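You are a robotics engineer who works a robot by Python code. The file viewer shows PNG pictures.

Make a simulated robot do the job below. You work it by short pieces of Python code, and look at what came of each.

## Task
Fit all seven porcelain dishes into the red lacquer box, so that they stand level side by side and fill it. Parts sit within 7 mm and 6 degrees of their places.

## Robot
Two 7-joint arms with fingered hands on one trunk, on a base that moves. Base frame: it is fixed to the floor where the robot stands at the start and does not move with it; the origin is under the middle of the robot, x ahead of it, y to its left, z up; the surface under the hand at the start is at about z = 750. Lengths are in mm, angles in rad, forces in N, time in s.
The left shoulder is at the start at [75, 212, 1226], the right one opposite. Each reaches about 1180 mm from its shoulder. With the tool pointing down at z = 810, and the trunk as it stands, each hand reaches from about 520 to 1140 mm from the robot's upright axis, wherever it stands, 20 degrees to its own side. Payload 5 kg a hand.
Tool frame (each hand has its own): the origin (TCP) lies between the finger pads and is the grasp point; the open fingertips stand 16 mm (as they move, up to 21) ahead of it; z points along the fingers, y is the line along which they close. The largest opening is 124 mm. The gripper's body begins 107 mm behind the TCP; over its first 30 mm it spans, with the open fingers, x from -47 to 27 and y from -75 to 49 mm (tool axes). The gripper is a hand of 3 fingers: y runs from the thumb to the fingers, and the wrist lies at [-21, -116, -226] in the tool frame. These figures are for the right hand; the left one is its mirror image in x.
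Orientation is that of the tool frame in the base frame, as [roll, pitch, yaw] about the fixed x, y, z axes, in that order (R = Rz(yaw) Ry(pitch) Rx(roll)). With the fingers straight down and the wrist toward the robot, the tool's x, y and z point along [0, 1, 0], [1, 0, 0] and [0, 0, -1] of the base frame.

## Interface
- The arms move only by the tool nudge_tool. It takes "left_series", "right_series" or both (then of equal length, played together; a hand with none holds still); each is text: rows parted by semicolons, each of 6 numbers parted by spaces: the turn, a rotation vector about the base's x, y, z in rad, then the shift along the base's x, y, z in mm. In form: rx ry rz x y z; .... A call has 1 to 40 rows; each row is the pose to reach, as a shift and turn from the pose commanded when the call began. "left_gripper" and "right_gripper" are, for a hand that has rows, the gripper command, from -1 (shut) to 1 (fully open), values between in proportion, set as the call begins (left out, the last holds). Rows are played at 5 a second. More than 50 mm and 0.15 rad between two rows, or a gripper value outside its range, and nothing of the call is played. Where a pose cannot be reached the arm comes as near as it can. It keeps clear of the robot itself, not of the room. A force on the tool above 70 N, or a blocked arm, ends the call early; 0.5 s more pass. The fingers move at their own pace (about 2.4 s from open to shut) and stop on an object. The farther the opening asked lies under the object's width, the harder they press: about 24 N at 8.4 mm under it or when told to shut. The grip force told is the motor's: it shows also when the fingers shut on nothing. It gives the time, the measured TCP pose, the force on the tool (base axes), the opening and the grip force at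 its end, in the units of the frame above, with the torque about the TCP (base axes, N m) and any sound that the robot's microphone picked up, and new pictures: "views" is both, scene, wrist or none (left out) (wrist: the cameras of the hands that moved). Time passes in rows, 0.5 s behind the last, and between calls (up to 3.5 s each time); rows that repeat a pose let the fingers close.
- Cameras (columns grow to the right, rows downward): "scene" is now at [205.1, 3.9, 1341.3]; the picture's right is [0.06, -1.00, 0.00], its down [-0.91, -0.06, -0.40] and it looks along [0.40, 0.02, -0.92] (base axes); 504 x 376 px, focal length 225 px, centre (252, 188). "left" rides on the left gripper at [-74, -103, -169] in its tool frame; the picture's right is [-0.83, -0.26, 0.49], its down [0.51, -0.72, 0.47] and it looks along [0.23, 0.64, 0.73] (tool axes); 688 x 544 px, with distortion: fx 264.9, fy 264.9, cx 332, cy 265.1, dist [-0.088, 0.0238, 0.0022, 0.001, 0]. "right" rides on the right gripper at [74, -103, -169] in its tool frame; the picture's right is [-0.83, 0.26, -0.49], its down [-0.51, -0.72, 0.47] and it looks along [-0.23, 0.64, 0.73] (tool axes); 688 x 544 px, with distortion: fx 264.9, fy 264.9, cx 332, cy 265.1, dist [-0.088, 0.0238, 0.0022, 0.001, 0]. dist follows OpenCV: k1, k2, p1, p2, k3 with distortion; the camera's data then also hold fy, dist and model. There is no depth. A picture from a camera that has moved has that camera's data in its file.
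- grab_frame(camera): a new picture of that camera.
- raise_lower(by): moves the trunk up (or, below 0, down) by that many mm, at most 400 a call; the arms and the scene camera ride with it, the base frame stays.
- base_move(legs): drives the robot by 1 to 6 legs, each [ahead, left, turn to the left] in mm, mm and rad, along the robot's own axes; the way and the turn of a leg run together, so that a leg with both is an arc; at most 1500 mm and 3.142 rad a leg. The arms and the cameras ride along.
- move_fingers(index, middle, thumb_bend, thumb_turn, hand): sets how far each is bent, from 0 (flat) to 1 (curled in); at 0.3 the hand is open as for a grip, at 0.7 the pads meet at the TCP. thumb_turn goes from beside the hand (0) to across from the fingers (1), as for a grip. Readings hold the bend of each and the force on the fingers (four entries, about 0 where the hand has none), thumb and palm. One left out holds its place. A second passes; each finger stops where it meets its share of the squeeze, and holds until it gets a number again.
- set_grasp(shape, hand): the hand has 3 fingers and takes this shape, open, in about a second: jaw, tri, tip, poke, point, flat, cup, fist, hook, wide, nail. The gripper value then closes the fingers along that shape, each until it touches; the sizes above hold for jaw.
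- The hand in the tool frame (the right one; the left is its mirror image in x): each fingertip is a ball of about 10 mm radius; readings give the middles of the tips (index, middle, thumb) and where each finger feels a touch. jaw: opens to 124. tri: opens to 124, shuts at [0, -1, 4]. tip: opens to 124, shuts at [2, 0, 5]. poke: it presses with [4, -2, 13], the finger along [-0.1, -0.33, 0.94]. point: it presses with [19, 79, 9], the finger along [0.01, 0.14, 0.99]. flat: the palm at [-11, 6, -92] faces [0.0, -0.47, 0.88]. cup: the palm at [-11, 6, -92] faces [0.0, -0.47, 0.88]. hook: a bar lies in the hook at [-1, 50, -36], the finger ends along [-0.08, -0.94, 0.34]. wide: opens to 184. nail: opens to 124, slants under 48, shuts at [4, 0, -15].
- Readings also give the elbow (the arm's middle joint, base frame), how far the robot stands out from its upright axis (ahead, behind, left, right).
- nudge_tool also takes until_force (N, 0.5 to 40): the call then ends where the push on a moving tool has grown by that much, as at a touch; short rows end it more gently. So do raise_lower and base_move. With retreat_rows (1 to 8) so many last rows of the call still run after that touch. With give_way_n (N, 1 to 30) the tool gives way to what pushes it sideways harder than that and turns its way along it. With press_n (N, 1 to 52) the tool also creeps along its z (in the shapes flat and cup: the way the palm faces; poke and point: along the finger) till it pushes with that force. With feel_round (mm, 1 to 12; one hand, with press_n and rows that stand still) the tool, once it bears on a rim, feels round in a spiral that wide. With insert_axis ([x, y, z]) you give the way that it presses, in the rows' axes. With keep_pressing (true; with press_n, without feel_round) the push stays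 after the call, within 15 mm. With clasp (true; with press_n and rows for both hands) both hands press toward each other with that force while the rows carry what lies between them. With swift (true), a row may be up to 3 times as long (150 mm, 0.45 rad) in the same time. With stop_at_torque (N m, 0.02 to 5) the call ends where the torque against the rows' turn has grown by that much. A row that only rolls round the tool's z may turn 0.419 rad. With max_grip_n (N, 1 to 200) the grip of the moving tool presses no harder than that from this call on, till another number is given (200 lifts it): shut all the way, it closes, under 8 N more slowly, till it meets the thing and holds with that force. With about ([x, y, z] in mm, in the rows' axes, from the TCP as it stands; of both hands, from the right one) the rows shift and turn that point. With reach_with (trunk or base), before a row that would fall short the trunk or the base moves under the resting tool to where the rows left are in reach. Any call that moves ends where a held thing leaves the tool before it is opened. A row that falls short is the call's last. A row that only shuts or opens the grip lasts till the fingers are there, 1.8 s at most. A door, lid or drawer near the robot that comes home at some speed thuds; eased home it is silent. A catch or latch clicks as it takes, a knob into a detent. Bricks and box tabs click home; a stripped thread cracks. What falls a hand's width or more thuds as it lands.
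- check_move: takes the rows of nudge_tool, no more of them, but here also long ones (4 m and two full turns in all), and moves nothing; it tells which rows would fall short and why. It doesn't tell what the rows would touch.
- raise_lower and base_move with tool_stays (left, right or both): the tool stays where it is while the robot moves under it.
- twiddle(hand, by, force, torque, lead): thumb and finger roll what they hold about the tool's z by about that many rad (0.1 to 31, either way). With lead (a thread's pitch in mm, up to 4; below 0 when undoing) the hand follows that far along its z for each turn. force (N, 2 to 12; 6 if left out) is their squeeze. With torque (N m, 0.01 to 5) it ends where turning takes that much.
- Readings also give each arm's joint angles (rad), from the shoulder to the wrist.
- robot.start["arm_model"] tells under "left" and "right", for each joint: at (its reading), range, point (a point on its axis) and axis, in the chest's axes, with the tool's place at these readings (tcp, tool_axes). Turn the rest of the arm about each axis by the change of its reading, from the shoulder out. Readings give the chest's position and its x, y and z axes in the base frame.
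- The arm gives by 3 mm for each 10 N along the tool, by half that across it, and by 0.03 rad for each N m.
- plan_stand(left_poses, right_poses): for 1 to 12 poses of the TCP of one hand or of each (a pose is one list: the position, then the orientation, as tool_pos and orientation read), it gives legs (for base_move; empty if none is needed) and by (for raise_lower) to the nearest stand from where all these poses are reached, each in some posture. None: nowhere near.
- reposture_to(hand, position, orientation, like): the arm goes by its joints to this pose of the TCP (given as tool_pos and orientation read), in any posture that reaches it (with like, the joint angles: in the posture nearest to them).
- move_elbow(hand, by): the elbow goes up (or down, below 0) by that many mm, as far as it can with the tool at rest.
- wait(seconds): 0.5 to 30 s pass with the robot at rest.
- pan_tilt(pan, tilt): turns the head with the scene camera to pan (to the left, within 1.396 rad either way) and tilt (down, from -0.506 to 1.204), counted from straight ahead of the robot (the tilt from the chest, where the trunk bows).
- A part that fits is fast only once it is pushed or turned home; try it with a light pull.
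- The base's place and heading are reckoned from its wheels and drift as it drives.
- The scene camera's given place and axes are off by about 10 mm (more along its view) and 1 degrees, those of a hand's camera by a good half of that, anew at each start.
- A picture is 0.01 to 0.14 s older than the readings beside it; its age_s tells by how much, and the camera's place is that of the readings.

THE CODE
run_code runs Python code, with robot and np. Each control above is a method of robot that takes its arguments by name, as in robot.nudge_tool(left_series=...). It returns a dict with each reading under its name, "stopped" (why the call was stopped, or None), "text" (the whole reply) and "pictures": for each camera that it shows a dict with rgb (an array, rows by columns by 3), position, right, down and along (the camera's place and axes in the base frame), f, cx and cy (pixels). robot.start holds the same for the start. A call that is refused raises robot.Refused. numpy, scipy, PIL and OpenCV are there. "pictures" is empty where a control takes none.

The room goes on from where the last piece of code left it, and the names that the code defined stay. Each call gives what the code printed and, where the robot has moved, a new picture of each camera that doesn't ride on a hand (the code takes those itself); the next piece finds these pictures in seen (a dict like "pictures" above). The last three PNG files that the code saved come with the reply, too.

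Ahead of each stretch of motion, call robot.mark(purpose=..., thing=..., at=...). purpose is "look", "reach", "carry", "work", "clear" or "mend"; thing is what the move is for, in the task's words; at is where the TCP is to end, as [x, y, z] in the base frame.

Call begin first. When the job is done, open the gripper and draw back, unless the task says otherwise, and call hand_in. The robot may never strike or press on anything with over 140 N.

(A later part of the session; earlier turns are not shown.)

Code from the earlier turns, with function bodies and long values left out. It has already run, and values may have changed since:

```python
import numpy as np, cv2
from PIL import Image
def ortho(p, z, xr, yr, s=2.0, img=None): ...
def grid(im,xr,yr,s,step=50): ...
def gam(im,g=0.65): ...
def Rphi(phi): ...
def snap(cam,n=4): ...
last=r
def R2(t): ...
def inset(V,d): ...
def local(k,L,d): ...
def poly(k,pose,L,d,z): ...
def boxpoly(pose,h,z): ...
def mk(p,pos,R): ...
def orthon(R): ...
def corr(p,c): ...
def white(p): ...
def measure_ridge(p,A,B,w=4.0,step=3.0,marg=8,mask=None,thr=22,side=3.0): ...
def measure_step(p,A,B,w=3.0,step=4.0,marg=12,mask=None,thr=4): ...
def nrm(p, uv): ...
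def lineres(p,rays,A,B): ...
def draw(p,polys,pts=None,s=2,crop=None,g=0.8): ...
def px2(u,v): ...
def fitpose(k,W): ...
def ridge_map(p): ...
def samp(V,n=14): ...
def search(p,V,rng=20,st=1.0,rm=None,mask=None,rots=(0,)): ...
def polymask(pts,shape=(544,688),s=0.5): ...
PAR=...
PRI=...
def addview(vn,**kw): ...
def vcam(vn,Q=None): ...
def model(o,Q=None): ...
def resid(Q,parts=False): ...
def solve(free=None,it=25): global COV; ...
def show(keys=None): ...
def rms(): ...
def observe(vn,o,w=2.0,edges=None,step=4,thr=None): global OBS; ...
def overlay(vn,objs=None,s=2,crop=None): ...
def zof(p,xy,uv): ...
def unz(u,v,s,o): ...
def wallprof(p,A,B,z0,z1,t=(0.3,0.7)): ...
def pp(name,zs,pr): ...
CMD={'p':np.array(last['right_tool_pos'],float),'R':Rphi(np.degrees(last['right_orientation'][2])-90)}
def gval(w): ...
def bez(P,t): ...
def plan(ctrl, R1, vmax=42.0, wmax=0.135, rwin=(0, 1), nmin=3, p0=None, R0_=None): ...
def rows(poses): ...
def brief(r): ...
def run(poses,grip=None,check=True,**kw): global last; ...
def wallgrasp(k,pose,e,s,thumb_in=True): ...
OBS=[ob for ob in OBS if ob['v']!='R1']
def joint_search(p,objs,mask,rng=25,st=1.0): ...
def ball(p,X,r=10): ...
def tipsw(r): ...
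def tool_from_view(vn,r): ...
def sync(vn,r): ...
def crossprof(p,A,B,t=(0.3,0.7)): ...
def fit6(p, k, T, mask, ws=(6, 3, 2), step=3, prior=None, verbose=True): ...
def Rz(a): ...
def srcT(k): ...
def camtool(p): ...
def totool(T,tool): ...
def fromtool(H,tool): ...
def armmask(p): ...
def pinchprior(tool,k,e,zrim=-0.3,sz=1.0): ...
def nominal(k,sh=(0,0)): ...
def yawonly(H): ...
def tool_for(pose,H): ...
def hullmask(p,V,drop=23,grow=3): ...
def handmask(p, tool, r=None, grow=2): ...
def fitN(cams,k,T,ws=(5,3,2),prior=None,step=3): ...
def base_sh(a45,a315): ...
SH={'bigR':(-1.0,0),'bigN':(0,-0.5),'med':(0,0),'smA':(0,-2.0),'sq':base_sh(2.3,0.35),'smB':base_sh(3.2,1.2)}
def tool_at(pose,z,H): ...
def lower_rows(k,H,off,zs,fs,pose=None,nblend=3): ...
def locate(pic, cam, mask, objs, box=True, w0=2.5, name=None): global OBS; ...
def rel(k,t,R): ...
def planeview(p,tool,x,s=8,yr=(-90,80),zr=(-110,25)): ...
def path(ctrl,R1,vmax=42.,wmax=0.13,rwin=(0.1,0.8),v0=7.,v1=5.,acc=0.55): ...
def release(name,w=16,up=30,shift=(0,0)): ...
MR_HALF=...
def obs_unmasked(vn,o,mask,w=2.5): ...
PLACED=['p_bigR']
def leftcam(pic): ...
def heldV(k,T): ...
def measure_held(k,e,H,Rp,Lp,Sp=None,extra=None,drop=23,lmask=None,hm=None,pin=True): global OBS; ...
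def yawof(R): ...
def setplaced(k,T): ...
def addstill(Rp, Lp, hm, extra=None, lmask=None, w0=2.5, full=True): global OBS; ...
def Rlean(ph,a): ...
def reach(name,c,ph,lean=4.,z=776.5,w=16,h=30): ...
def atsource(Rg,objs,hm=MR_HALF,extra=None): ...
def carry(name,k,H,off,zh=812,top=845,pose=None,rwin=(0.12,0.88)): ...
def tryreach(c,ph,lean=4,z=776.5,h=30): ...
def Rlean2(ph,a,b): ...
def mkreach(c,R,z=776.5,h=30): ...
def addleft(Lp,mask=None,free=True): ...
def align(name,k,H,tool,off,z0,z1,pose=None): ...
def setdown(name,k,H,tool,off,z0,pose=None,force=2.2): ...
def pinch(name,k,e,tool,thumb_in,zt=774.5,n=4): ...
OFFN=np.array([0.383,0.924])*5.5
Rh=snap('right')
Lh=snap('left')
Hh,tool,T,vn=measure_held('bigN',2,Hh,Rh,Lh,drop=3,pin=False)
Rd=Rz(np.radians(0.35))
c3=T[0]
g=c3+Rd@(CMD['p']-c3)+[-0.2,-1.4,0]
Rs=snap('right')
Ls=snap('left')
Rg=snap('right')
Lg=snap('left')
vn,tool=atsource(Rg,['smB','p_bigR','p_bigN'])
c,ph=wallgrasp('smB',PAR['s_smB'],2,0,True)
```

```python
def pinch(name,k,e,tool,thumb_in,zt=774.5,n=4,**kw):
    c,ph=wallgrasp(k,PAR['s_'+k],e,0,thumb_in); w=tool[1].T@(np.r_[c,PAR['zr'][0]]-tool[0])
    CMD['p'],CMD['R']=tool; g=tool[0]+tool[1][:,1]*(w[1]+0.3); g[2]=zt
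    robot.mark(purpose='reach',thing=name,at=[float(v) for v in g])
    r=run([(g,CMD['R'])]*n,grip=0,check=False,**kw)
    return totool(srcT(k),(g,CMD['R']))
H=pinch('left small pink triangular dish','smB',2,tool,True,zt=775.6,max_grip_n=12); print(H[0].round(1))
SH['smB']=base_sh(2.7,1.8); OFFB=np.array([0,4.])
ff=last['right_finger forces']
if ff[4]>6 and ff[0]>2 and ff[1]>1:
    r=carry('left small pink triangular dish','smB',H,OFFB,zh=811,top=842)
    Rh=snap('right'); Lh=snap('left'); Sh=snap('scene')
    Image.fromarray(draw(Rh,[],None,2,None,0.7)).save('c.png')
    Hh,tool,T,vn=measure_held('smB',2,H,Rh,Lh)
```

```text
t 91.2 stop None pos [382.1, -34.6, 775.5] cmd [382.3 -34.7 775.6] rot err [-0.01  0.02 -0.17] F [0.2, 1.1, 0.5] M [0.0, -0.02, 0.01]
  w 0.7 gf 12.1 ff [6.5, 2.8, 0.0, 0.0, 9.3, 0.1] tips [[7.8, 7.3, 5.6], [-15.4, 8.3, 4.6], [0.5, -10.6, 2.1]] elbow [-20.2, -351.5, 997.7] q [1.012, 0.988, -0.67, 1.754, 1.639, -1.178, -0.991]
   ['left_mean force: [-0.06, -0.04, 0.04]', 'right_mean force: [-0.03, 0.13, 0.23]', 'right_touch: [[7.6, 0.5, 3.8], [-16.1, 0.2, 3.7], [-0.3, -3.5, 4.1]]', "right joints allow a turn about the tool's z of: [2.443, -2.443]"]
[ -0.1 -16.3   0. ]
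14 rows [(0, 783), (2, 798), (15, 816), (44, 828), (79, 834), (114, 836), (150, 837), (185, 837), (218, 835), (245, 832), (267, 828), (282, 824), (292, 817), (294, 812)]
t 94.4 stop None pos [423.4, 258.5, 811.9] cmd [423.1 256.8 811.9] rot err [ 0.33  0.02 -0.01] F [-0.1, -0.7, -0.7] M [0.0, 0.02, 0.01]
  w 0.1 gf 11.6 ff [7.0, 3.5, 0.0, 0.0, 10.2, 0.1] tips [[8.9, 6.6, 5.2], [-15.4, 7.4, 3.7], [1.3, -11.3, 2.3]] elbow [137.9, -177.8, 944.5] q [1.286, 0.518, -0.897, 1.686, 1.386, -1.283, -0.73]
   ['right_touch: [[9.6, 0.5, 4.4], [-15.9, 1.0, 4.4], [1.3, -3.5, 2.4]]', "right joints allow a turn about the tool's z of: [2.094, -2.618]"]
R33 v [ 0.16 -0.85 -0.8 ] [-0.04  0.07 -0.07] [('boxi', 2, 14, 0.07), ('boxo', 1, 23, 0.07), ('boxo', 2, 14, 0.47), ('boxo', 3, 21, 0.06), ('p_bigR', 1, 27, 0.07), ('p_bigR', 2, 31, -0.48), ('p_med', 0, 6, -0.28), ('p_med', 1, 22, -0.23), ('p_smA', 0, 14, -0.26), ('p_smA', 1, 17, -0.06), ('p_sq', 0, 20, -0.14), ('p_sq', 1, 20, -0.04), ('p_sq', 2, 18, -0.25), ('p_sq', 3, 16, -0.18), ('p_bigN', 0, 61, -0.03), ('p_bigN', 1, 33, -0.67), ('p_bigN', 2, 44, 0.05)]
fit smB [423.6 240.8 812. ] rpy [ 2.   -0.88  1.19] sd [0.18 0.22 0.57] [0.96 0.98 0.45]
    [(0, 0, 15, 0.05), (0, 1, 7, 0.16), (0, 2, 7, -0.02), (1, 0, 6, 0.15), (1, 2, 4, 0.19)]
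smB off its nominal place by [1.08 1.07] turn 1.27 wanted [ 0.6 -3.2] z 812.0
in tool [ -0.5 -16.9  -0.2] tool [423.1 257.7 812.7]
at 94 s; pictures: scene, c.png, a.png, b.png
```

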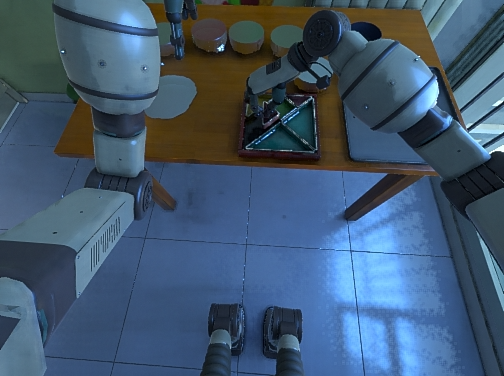

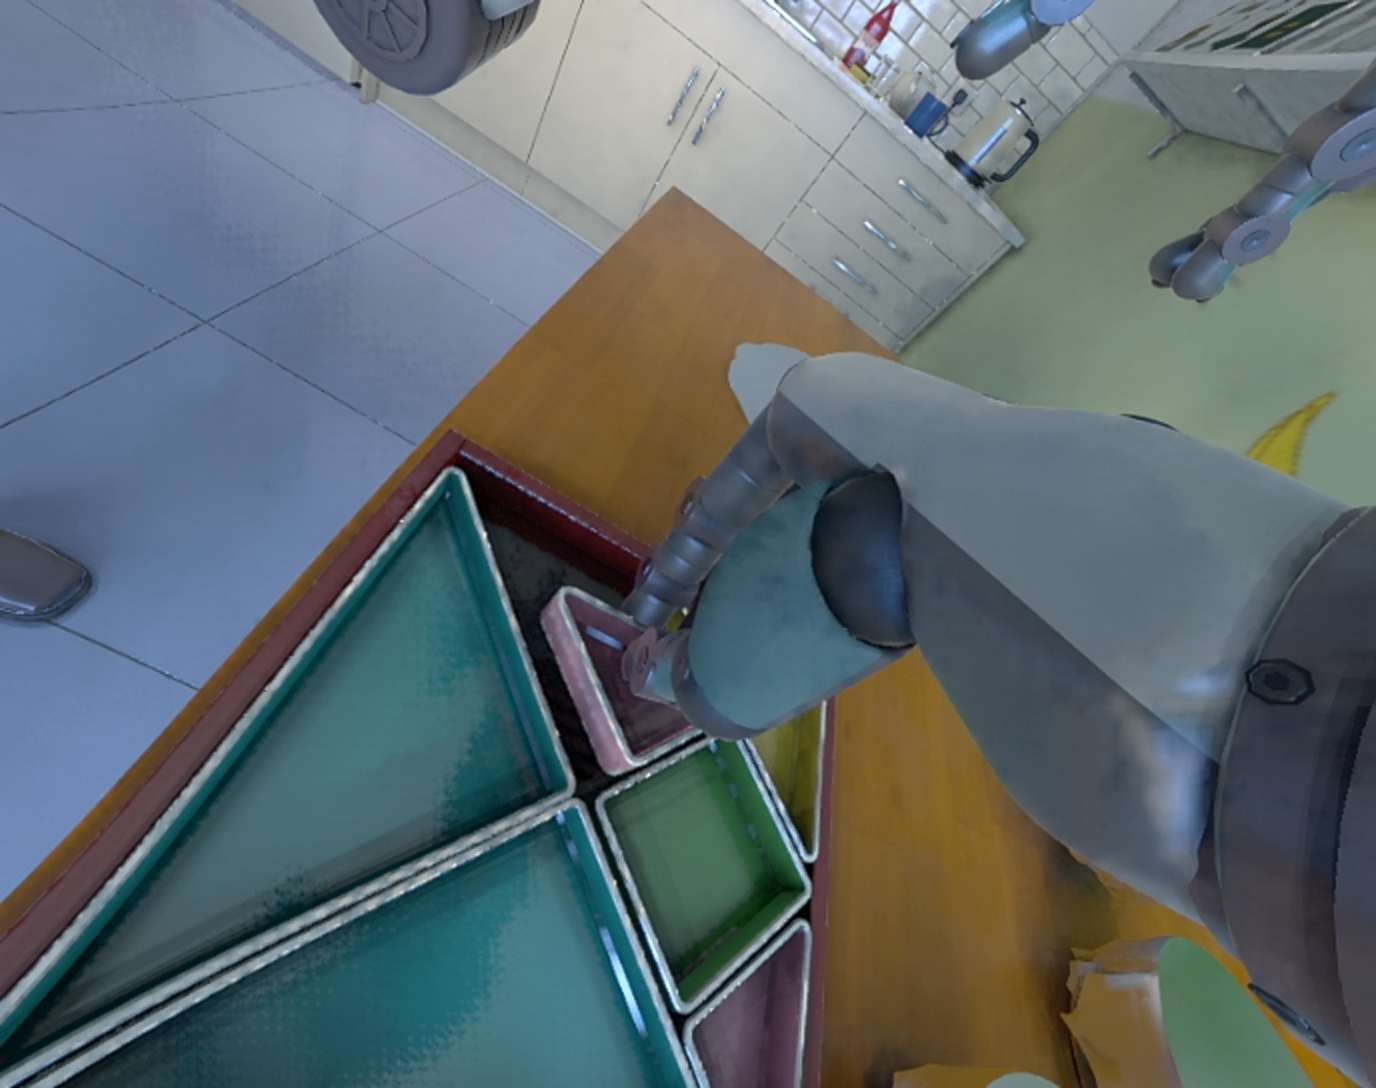

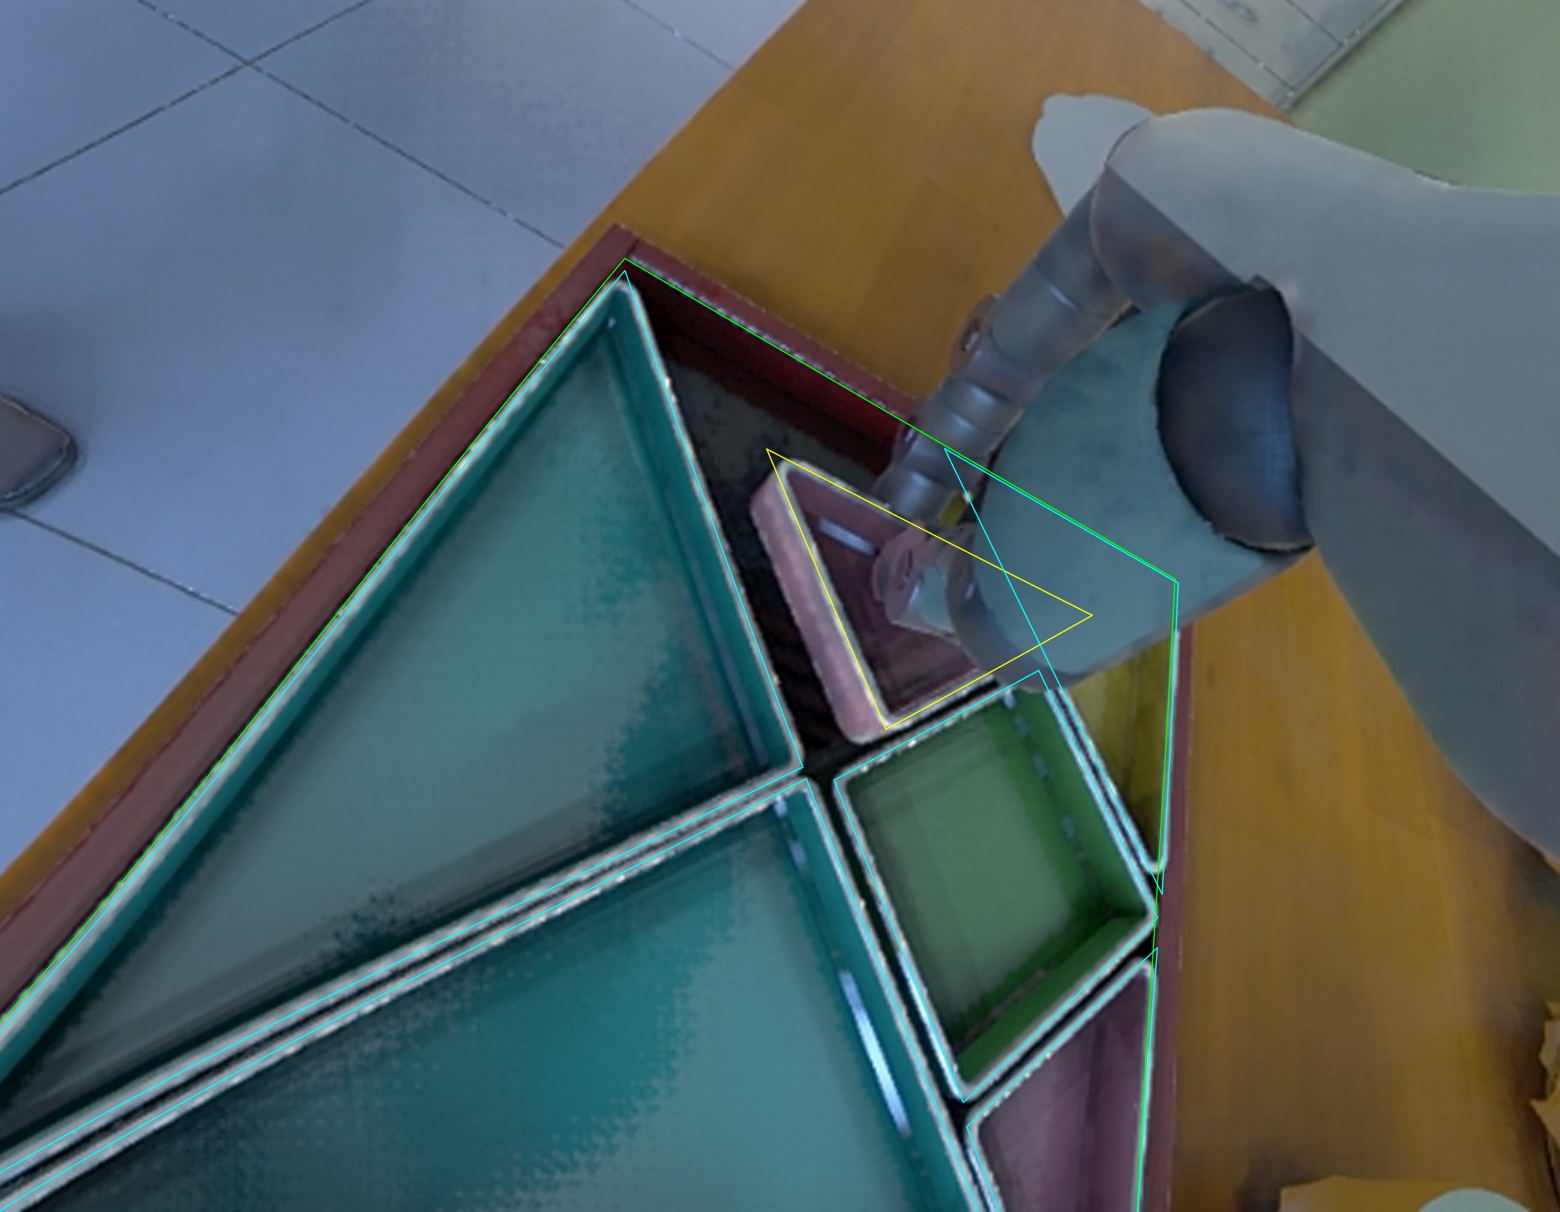

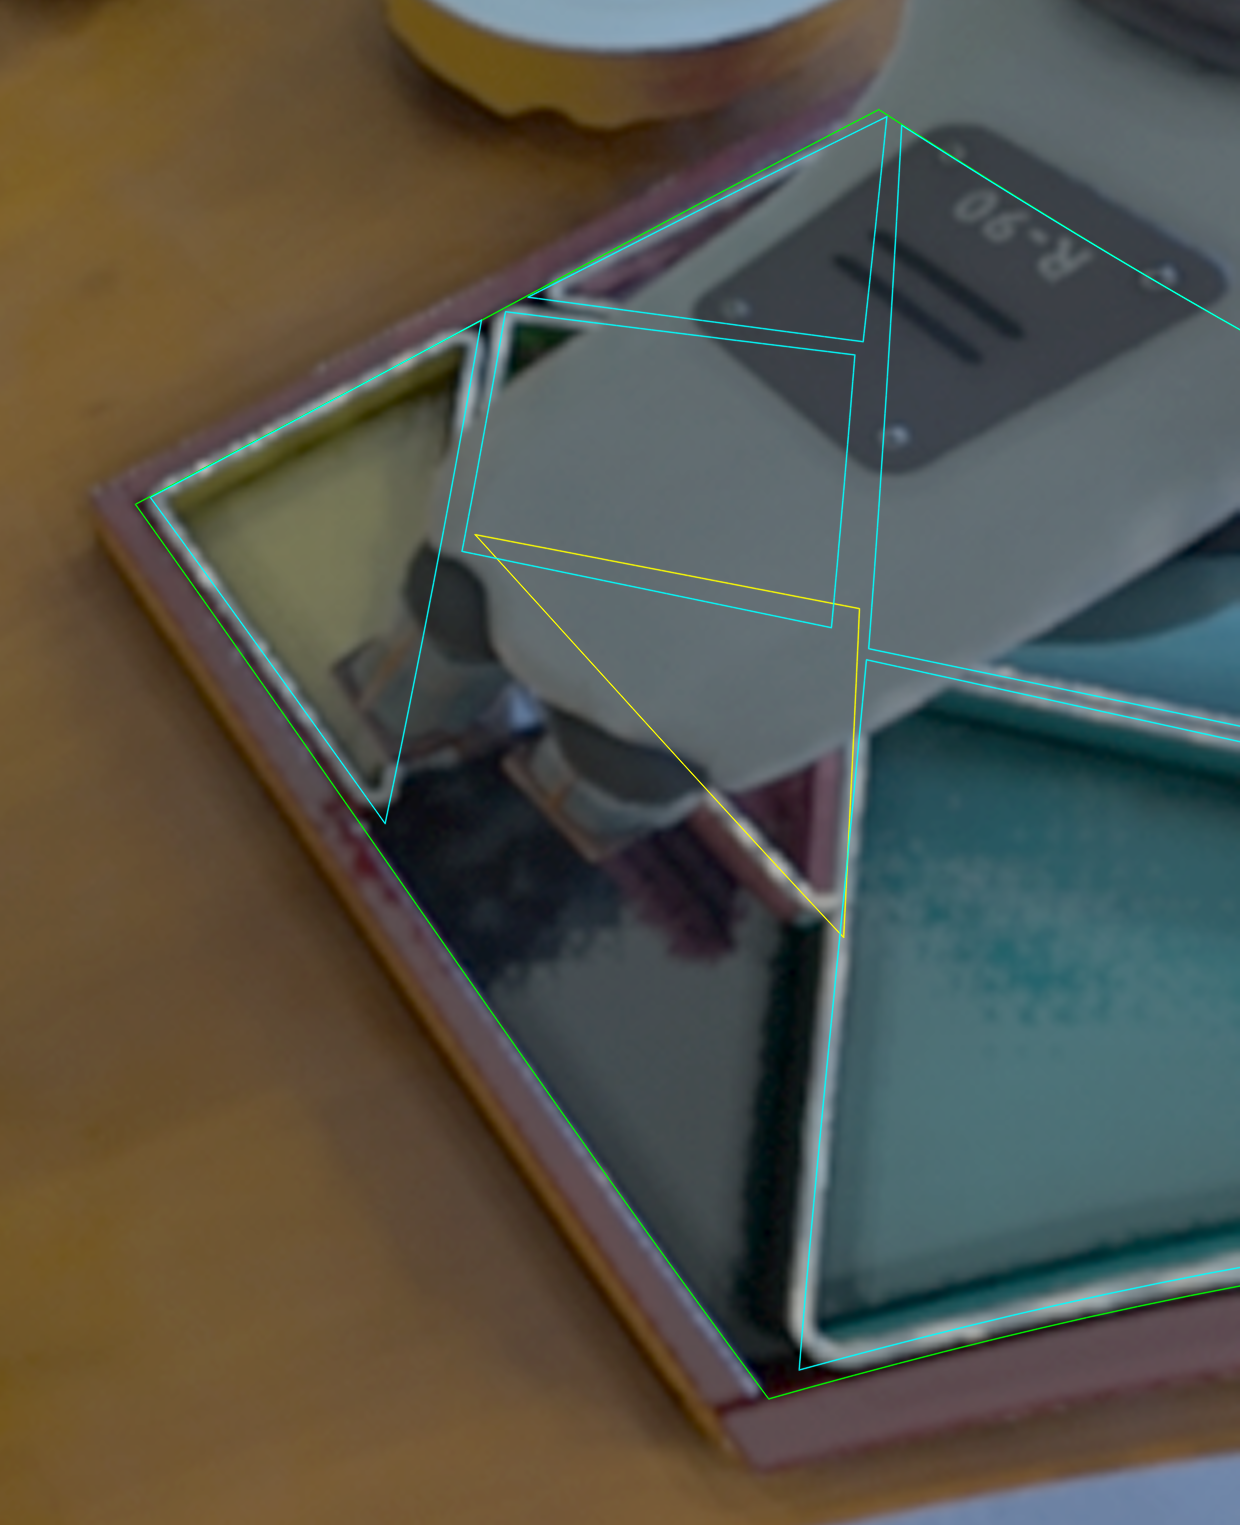

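```python
r=setdown('left small pink triangular dish','smB',Hh,tool,OFFB,T[0][2],force=2.0)
Rh=snap('right'); Lh=snap('left')
Hh,tool,T,vn=measure_held('smB',2,Hh,Rh,Lh,drop=3)
```

```text
end [423.  253.5 781.2] [ 1.5 -0.2 88.8]
t 97.5 stop stopped in row 12 (right hand): the force on the tool changed by as much as was asked; the commanded pose now lies on the row's line, as far along as the tool got pos [422.3, 252.7, 780.7] cmd [422.3 252.7 780.7] rot err [0. 0. 0.] F [-0.4, -0.5, 0.2] M [0.0, -0.04, -0.06]
  w 0.4 gf 11.7 ff [7.4, 3.5, 0.1, 0.0, 10.8, 0.1] tips [[8.9, 6.6, 5.2], [-15.4, 7.4, 3.7], [1.3, -11.3, 2.3]] elbow [133.3, -172.5, 939.3] q [1.269, 0.513, -0.92, 1.655, 1.349, -1.274, -0.724]
   ['right_touch: [[9.4, 0.4, 4.5], [-16.0, 0.0, 3.5], [1.0, -2.6, 3.7]]', "right joints allow a turn about the tool's z of: [2.793, -2.618]", "stopped in row 12 (right hand): the force on the tool changed by as much as was asked; the commanded pose now lies on the row's line, as far along as the tool got"]
R34 v [ 0.52 -1.37 -0.19] [ 0.01  0.02 -0.13] [('boxi', 2, 14, 0.2), ('boxo', 1, 20, 0.06), ('boxo', 2, 16, 0.65), ('boxo', 3, 28, -0.0), ('p_bigR', 1, 27, 0.03), ('p_bigR', 2, 30, -0.52), ('p_med', 1, 19, -0.12), ('p_smA', 0, 15, 0.03), ('p_smA', 1, 17, -0.03), ('p_smA', 2, 3, 0.43), ('p_sq', 0, 20, -0.16), ('p_sq', 1, 20, -0.05), ('p_sq', 2, 9, -0.17), ('p_bigN', 0, 60, -0.13), ('p_bigN', 1, 33, -0.57), ('p_bigN', 2, 23, 0.06)]
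fit smB [423.3 235.9 780.8] rpy [-0.81  0.16  0.17] sd [0.2  0.31 0.68] [0.93 1.22 0.53]
    [(0, 0, 6, -0.06), (0, 2, 7, -0.12), (1, 0, 5, 0.03), (1, 2, 4, 0.05)]
smB off its nominal place by [ 0.77 -3.76] turn 0.24 wanted [ 0.6 -3.2] z 780.8
in tool [ -0.7 -16.9   0.3] tool [423.  252.8 781.5]
at 98 s; pictures: scene, a.png, b.png
```

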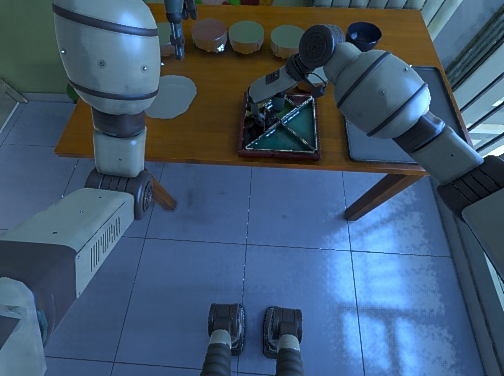

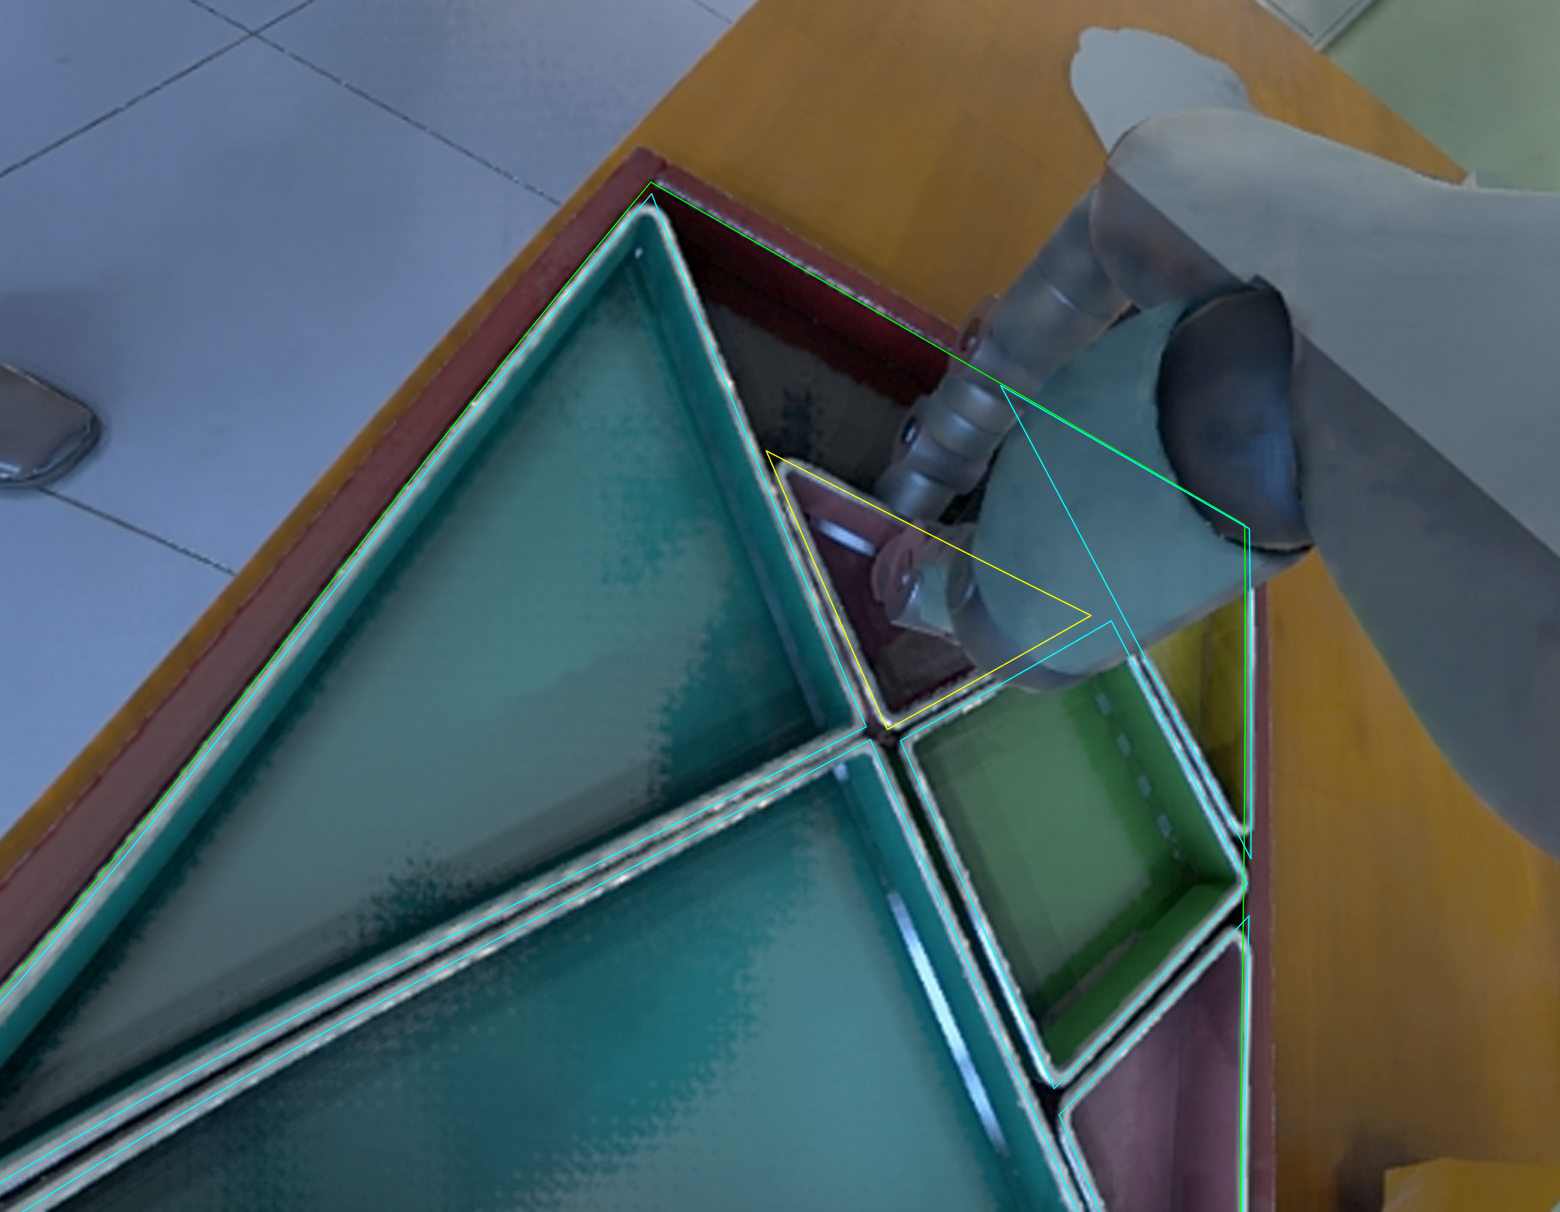

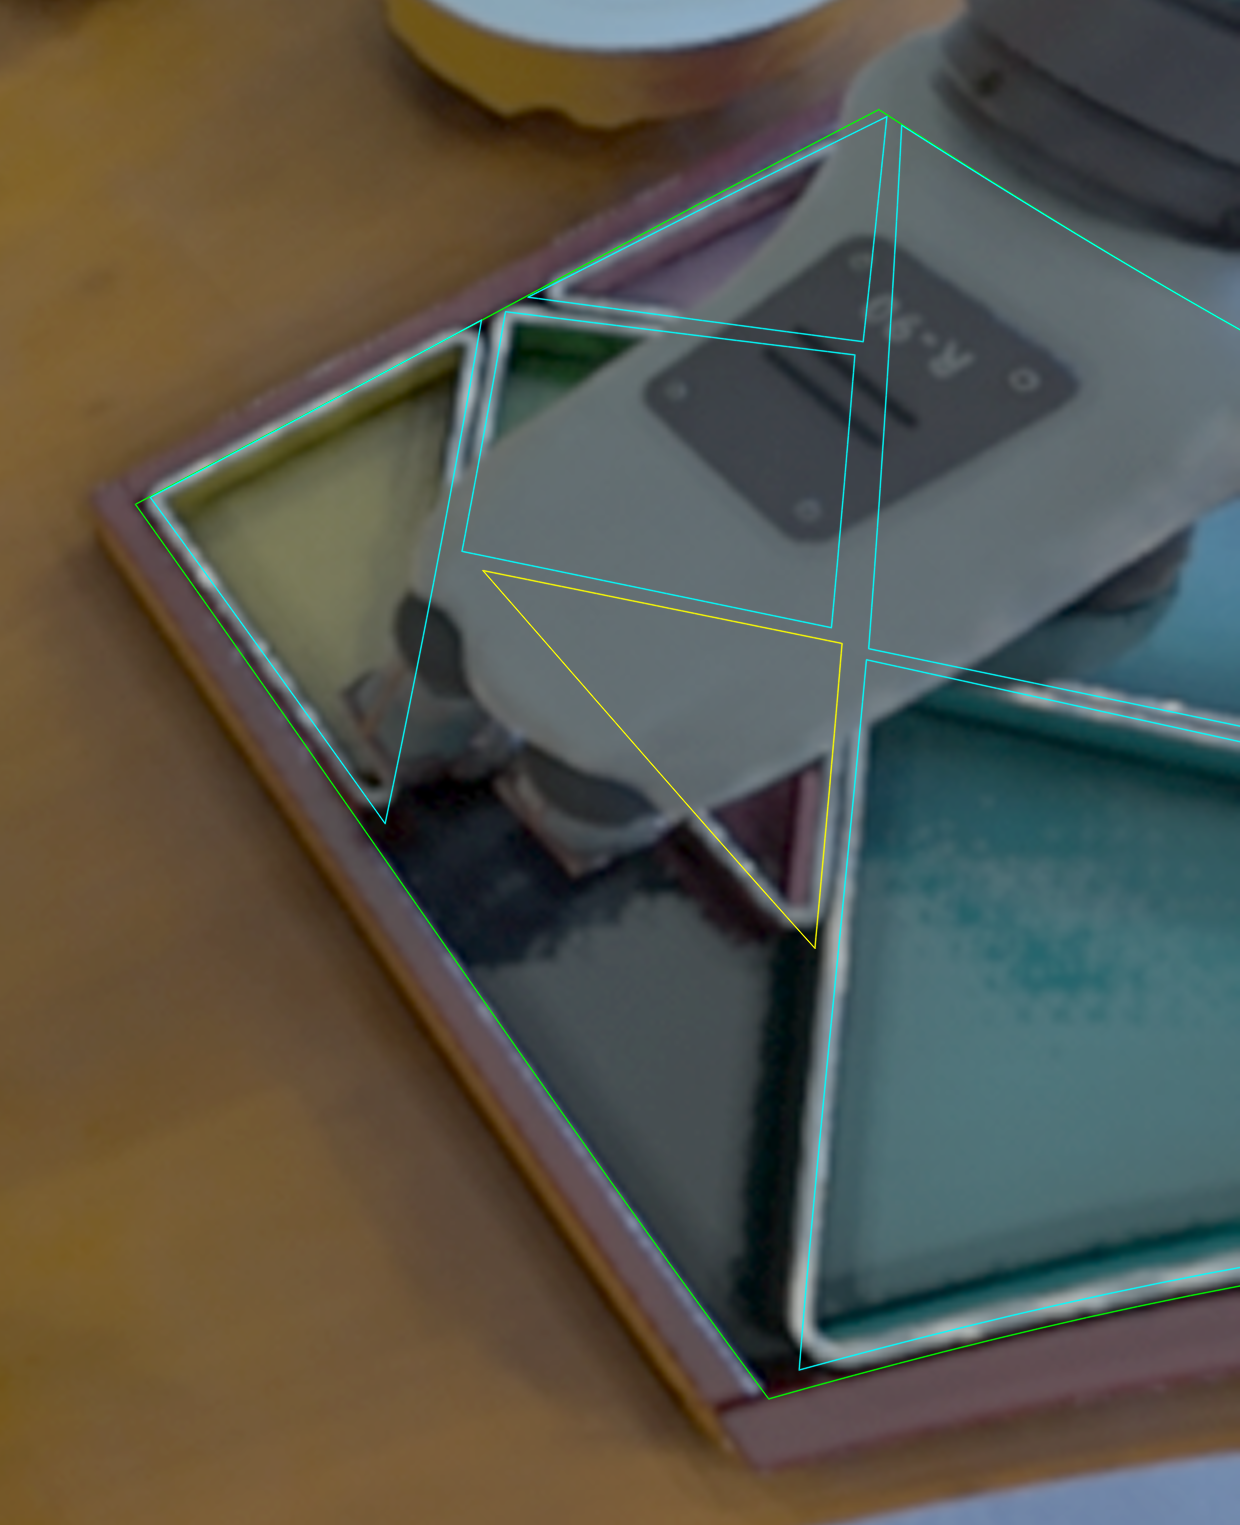

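```python
setplaced('smB',T); CMD['p'],CMD['R']=tool
r=release('left small pink triangular dish',w=12)
Rs=snap('right')
vn,tool=addstill(Rs,None,MR_HALF,full=False); CMD['p'],CMD['R']=tool
c,ph=wallgrasp('par',PAR['s_par'],3,0,True); c=c+Rphi(ph)[:2,0]*4; print(c,ph)
r=reach('blue parallelogram dish',c,ph,lean=2,z=777,w=16,h=40)
Rg=snap('right'); Lg=snap('left'); Sg=snap('scene')
Image.fromarray(draw(corr(Rg,PAR['c_right']),[(model('par'),(255,255,0))],None,2,None,0.7)).save('a.png')
ln=addleft(Lg,mask=handmask(leftcam(Lg),camtool(Rg))); overlay(ln,PLACED+['boxi'],s=5,crop=(440,195,688,500)).save('b.png')
vn,tool=atsource(Rg,['par']); show(['s_par'])
c,ph=wallgrasp('par',PAR['s_par'],3,0,True); print('wall in tool',(tool[1].T@(np.r_[c,PAR['zr'][0]]-tool[0])).round(2),tool[0].round(1))
```

```text
t 99.9 stop None pos [422.4, 252.9, 809.7] cmd [423.  252.8 811.5] rot err [-0.09  0.16 -0.07] F [1.2, 0.2, -0.2] M [0.02, 0.02, -0.01]
  w 13.6 gf 0.0 ff [0.0, 0.1, 0.1, 0.0, 0.1, 0.0] tips [[8.9, 16.0, 4.5], [-16.3, 16.1, 5.0], [0.1, -16.6, 3.1]] elbow [137.5, -179.2, 945.8] q [1.295, 0.518, -0.906, 1.684, 1.363, -1.306, -0.689]
   ["right joints allow a turn about the tool's z of: [2.094, -2.618]"]
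code10:48: RuntimeWarning: invalid value encountered in sqrt
  sd=np.sqrt(np.diag(np.linalg.pinv(s.jac.T@s.jac,rcond=1e-15))); COV={k:sd[off[i]:off[i+1]] for i,k in enumerate(keys)}
bigR off its nominal place by [-1.89 -0.54] turn 0.2 wanted [-1.  0.] z 781.1
med off its nominal place by [ 1.36 -1.09] turn 0.17 wanted [0 0] z 781.1
smA off its nominal place by [-0.05 -2.93] turn -1.27 wanted [ 0.2 -2.3] z 781.1
sq off its nominal place by [ 1.46 -1.61] turn -0.2 wanted [ 0.7 -2. ] z 781.1
bigN off its nominal place by [-0.71 -0.93] turn -0.36 wanted [-0.4  0. ] z 781.1
smB off its nominal place by [60605.68 12689.74] turn 86.44 wanted [ 0.6 -3.2] z 781.1
R35 [ 0.38 -0.01 -0.72] box [ 4.22505e+02  2.03034e+02 -1.00000e-03]
[662.84957311 -66.48418829] 62.35521761909346
15 rows; side offsets near the rim [0.4 0.  0. ]
t 103.4 stop None pos [663.4, -65.2, 778.3] cmd [662.8 -66.5 777. ] rot err [ 0.12  0.39 -0.12] F [-0.3, 0.7, 0.0] M [-0.01, -0.02, 0.0]
  w 14.4 gf 0.0 ff [0.1, 0.1, 0.0, 0.0, 0.0, 0.0] tips [[8.6, 17.4, 4.8], [-16.6, 17.7, 4.5], [-0.1, -18.9, 3.7]] elbow [183.0, -187.3, 1020.7] q [1.48, 0.538, -0.723, 0.826, 1.473, -1.243, -1.117]
   ["right joints allow a turn about the tool's z of: [3.142, -0.349]"]
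L36 [ 0.03  -0.385 -0.14  -0.    -0.001 -0.   ] [ 0.088 -0.152  0.113 -0.    -0.    -0.   ] [('boxi', 2, 17, -0.32), ('boxo', 0, 5, 0.9), ('boxo', 1, 36, 0.59), ('boxo', 2, 26, -0.7), ('p_bigR', 0, 18, 0.14), ('p_bigR', 1, 39, -0.13), ('p_med', 0, 41, -0.53), ('p_med', 1, 29, -0.43), ('p_med', 2, 24, 0.64), ('p_smA', 0, 26, -0.19), ('p_smA', 2, 11, 0.01), ('p_sq', 0, 20, -0.27), ('p_sq', 2, 14, -0.19), ('p_sq', 3, 14, 0.73), ('p_bigN', 0, 20, -0.23), ('p_bigN', 2, 43, -0.18)]
bigR off its nominal place by [-1.89 -0.54] turn 0.19 wanted [-1.  0.] z 781.1
med off its nominal place by [ 1.36 -1.04] turn 0.14 wanted [0 0] z 781.1
smA off its nominal place by [-0.05 -2.93] turn -1.27 wanted [ 0.2 -2.3] z 781.1
sq off its nominal place by [ 1.45 -1.6 ] turn -0.19 wanted [ 0.7 -2. ] z 781.1
bigN off its nominal place by [-0.71 -0.98] turn -0.39 wanted [-0.4  0. ] z 781.1
smB off its nominal place by [525341.36 742987.19] turn 98.16 wanted [ 0.6 -3.2] z 781.1
R37 [-1.37 -0.07 -0.11] [('par', 0, 19, -0.06), ('par', 1, 30, -0.02), ('par', 2, 9, 0.18), ('par', 3, 17, -0.17)]
s_par     [654.74 -90.67 -27.63] +- [0.07 0.06 0.04]
wall in tool [-3.48 -0.69  3.13] [663.6 -66.2 777.9]
at 103 s; pictures: scene, a.png, b.png
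```

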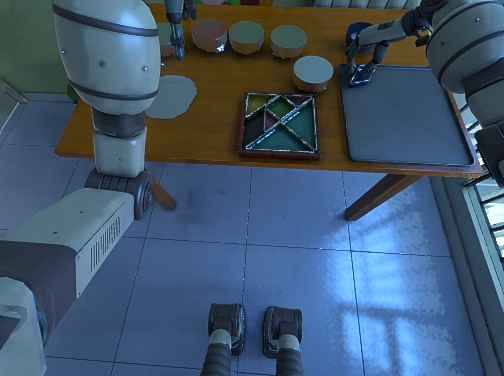

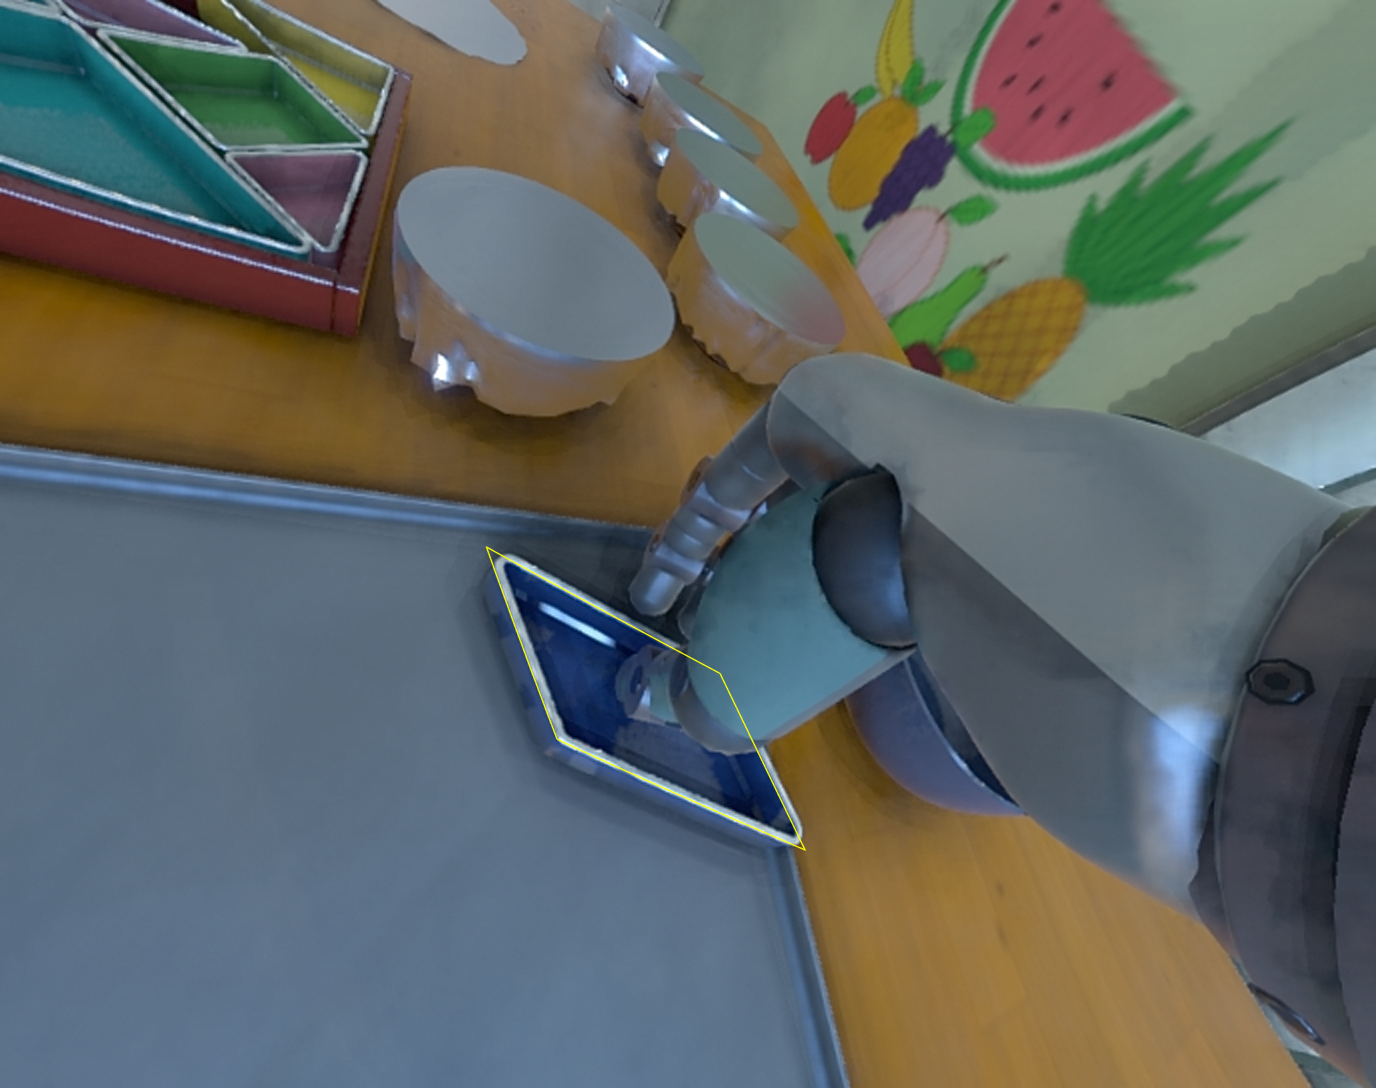

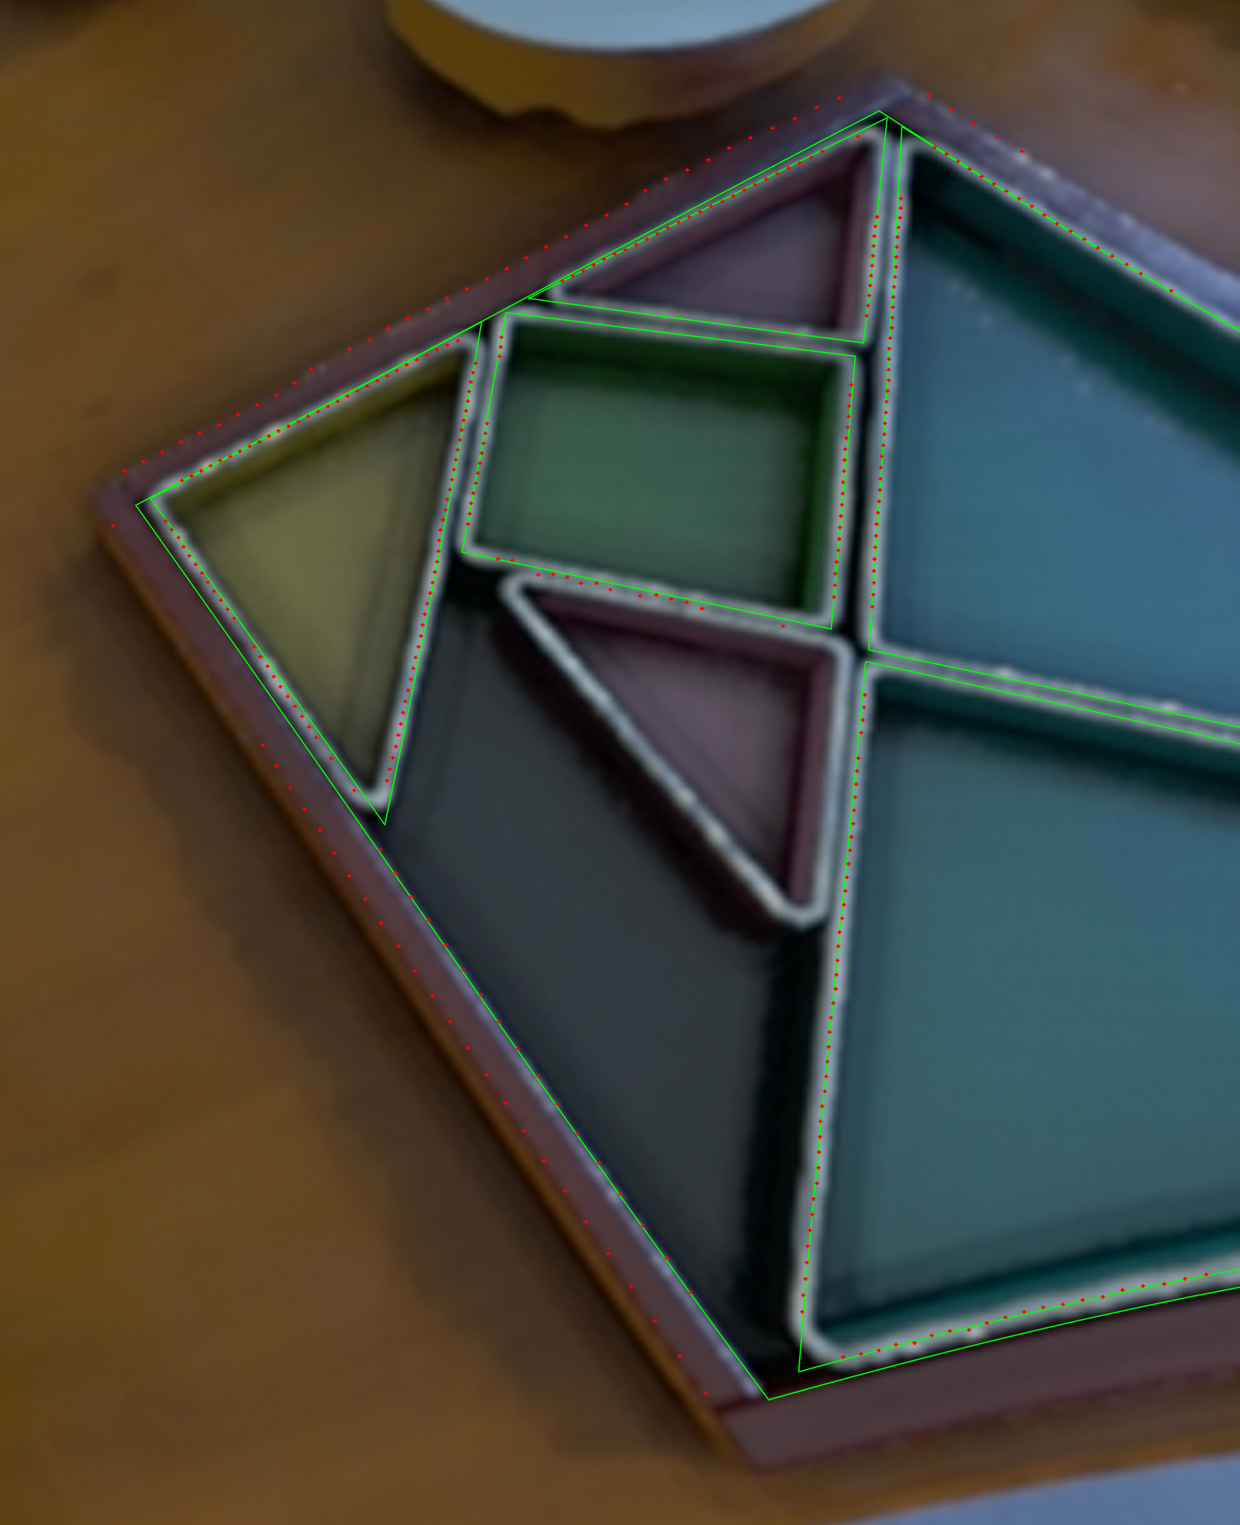

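```python
PAR['p_smB']=np.r_[T[0][:2],0.]
OBS=[ob for ob in OBS if ob['o']!='p_smB' and not(ob['o']=='p_med' and ob['v']!=ln)]
PAR['v_'+ln]=PAR['v_L31'].copy()
for it in range(2):
    observe(ln,'p_smB',w=2,step=3,edges=[2]); observe(ln,'p_med',w=2,step=3)
    # the two legs lie close to neighbours: use a narrow window
    p=vcam(ln); V=model('p_smB')
    for i in (0,1):
        uv=measure_ridge(p,V[i],V[(i+1)%3],w=1.0,side=1.75,step=3,thr=4)
        if len(uv)>2: OBS.append(dict(v=ln,o='p_smB',e=i,uv=uv,rays=nrm(p,uv)))
    OBS=[ob for ob in OBS if not(ob['v']==ln and ob['o']=='p_sq' and ob['e']==3)]
    PRI['p_smB']=(np.r_[T[0][:2],0.],np.array([1,1,0.02]))
    solve(['v_'+ln,'p_smB','p_med'])
print([(ob['o'],ob['e'],len(r),round(float(np.median(r)),2)) for ob,r in zip(OBS,resid(PAR,True)) if ob['v']==ln])
for o in PLACED: rel(o[2:],np.r_[PAR[o][:2],PAR['zp'][0]],Rz(PAR[o][2]))
def outline(k,pose,dd=0.85,rad=3.0):
    V=poly(k,pose,220,dd+rad,0)[:,:2]; a=np.linspace(0,2*np.pi,48,endpoint=False)
    return cv2.convexHull((V[:,None]+rad*np.c_[np.cos(a),np.sin(a)][None]).reshape(-1,2).astype(np.float32))[:,0].astype(float)
def gaps(pose):
    O=outline('par',pose); g={}
    for k,e in [('med',0),('bigN',2),('smB',2)]:
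        V=poly(k,PAR['p_'+k],220,0.85,0)[:,:2]; A,B=V[e],V[(e+1)%3]; t=(B-A)/np.linalg.norm(B-A); n=np.array([t[1],-t[0]]); g[k]=((O-A)@n).min()
    V=boxpoly(PAR['box'],110.4,0)[:,:2]; A,B=V[2],V[3]; t=(B-A)/np.linalg.norm(B-A); n=np.array([-t[1],t[0]]); g['wall']=((O-A)@n).min()
    return {k:round(float(v),2) for k,v in g.items()}
from scipy.optimize import minimize
n0=nominal('par'); f=lambda x:np.sum(np.exp(-np.array(list(gaps(n0+x*[1,1,0.02]).values()))))
best=min(((f(np.array([a,b,c])),a,b,c) for a in np.arange(0,3,0.25) for b in np.arange(-3.5,0,0.25) for c in (-0.5,-0.25,0,0.25)))
PARPOSE=n0+np.array(best[1:])*[1,1,0.02]; SH['par']=best[1:3]; print(best,gaps(PARPOSE))
```

```text
[('boxi', 2, 17, -0.03), ('boxo', 0, 5, 0.75), ('boxo', 1, 36, 0.51), ('boxo', 2, 26, -0.43), ('p_bigR', 0, 18, -0.02), ('p_bigR', 1, 39, -0.04), ('p_smA', 0, 26, -0.28), ('p_smA', 2, 11, -0.04), ('p_sq', 0, 20, -0.36), ('p_sq', 2, 14, -0.1), ('p_bigN', 0, 20, 0.02), ('p_bigN', 2, 43, -0.03), ('p_smB', 2, 28, -0.16), ('p_med', 0, 42, -0.1), ('p_med', 1, 29, -0.08), ('p_med', 2, 27, -0.06), ('p_smB', 0, 17, -0.07), ('p_smB', 1, 3, -0.2)]
bigR off its nominal place by [-1.89 -0.54] turn 0.19 wanted [-1.  0.] z 781.1
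med off its nominal place by [1.11 0.  ] turn -0.63 wanted [0 0] z 781.1
smA off its nominal place by [-0.05 -2.93] turn -1.27 wanted [ 0.2 -2.3] z 781.1
sq off its nominal place by [ 1.45 -1.6 ] turn -0.19 wanted [ 0.7 -2. ] z 781.1
bigN off its nominal place by [-0.71 -0.98] turn -0.39 wanted [-0.4  0. ] z 781.1
smB off its nominal place by [ 0.6  -4.21] turn -0.42 wanted [ 0.6 -3.2] z 781.1
(np.float64(0.1974015898532663), np.float64(2.75), np.float64(-2.5), -0.5) {'med': 3.06, 'bigN': 2.93, 'smB': 3.03, 'wall': 3.02}
at 103 s; pictures: none, as the robot has not moved
```

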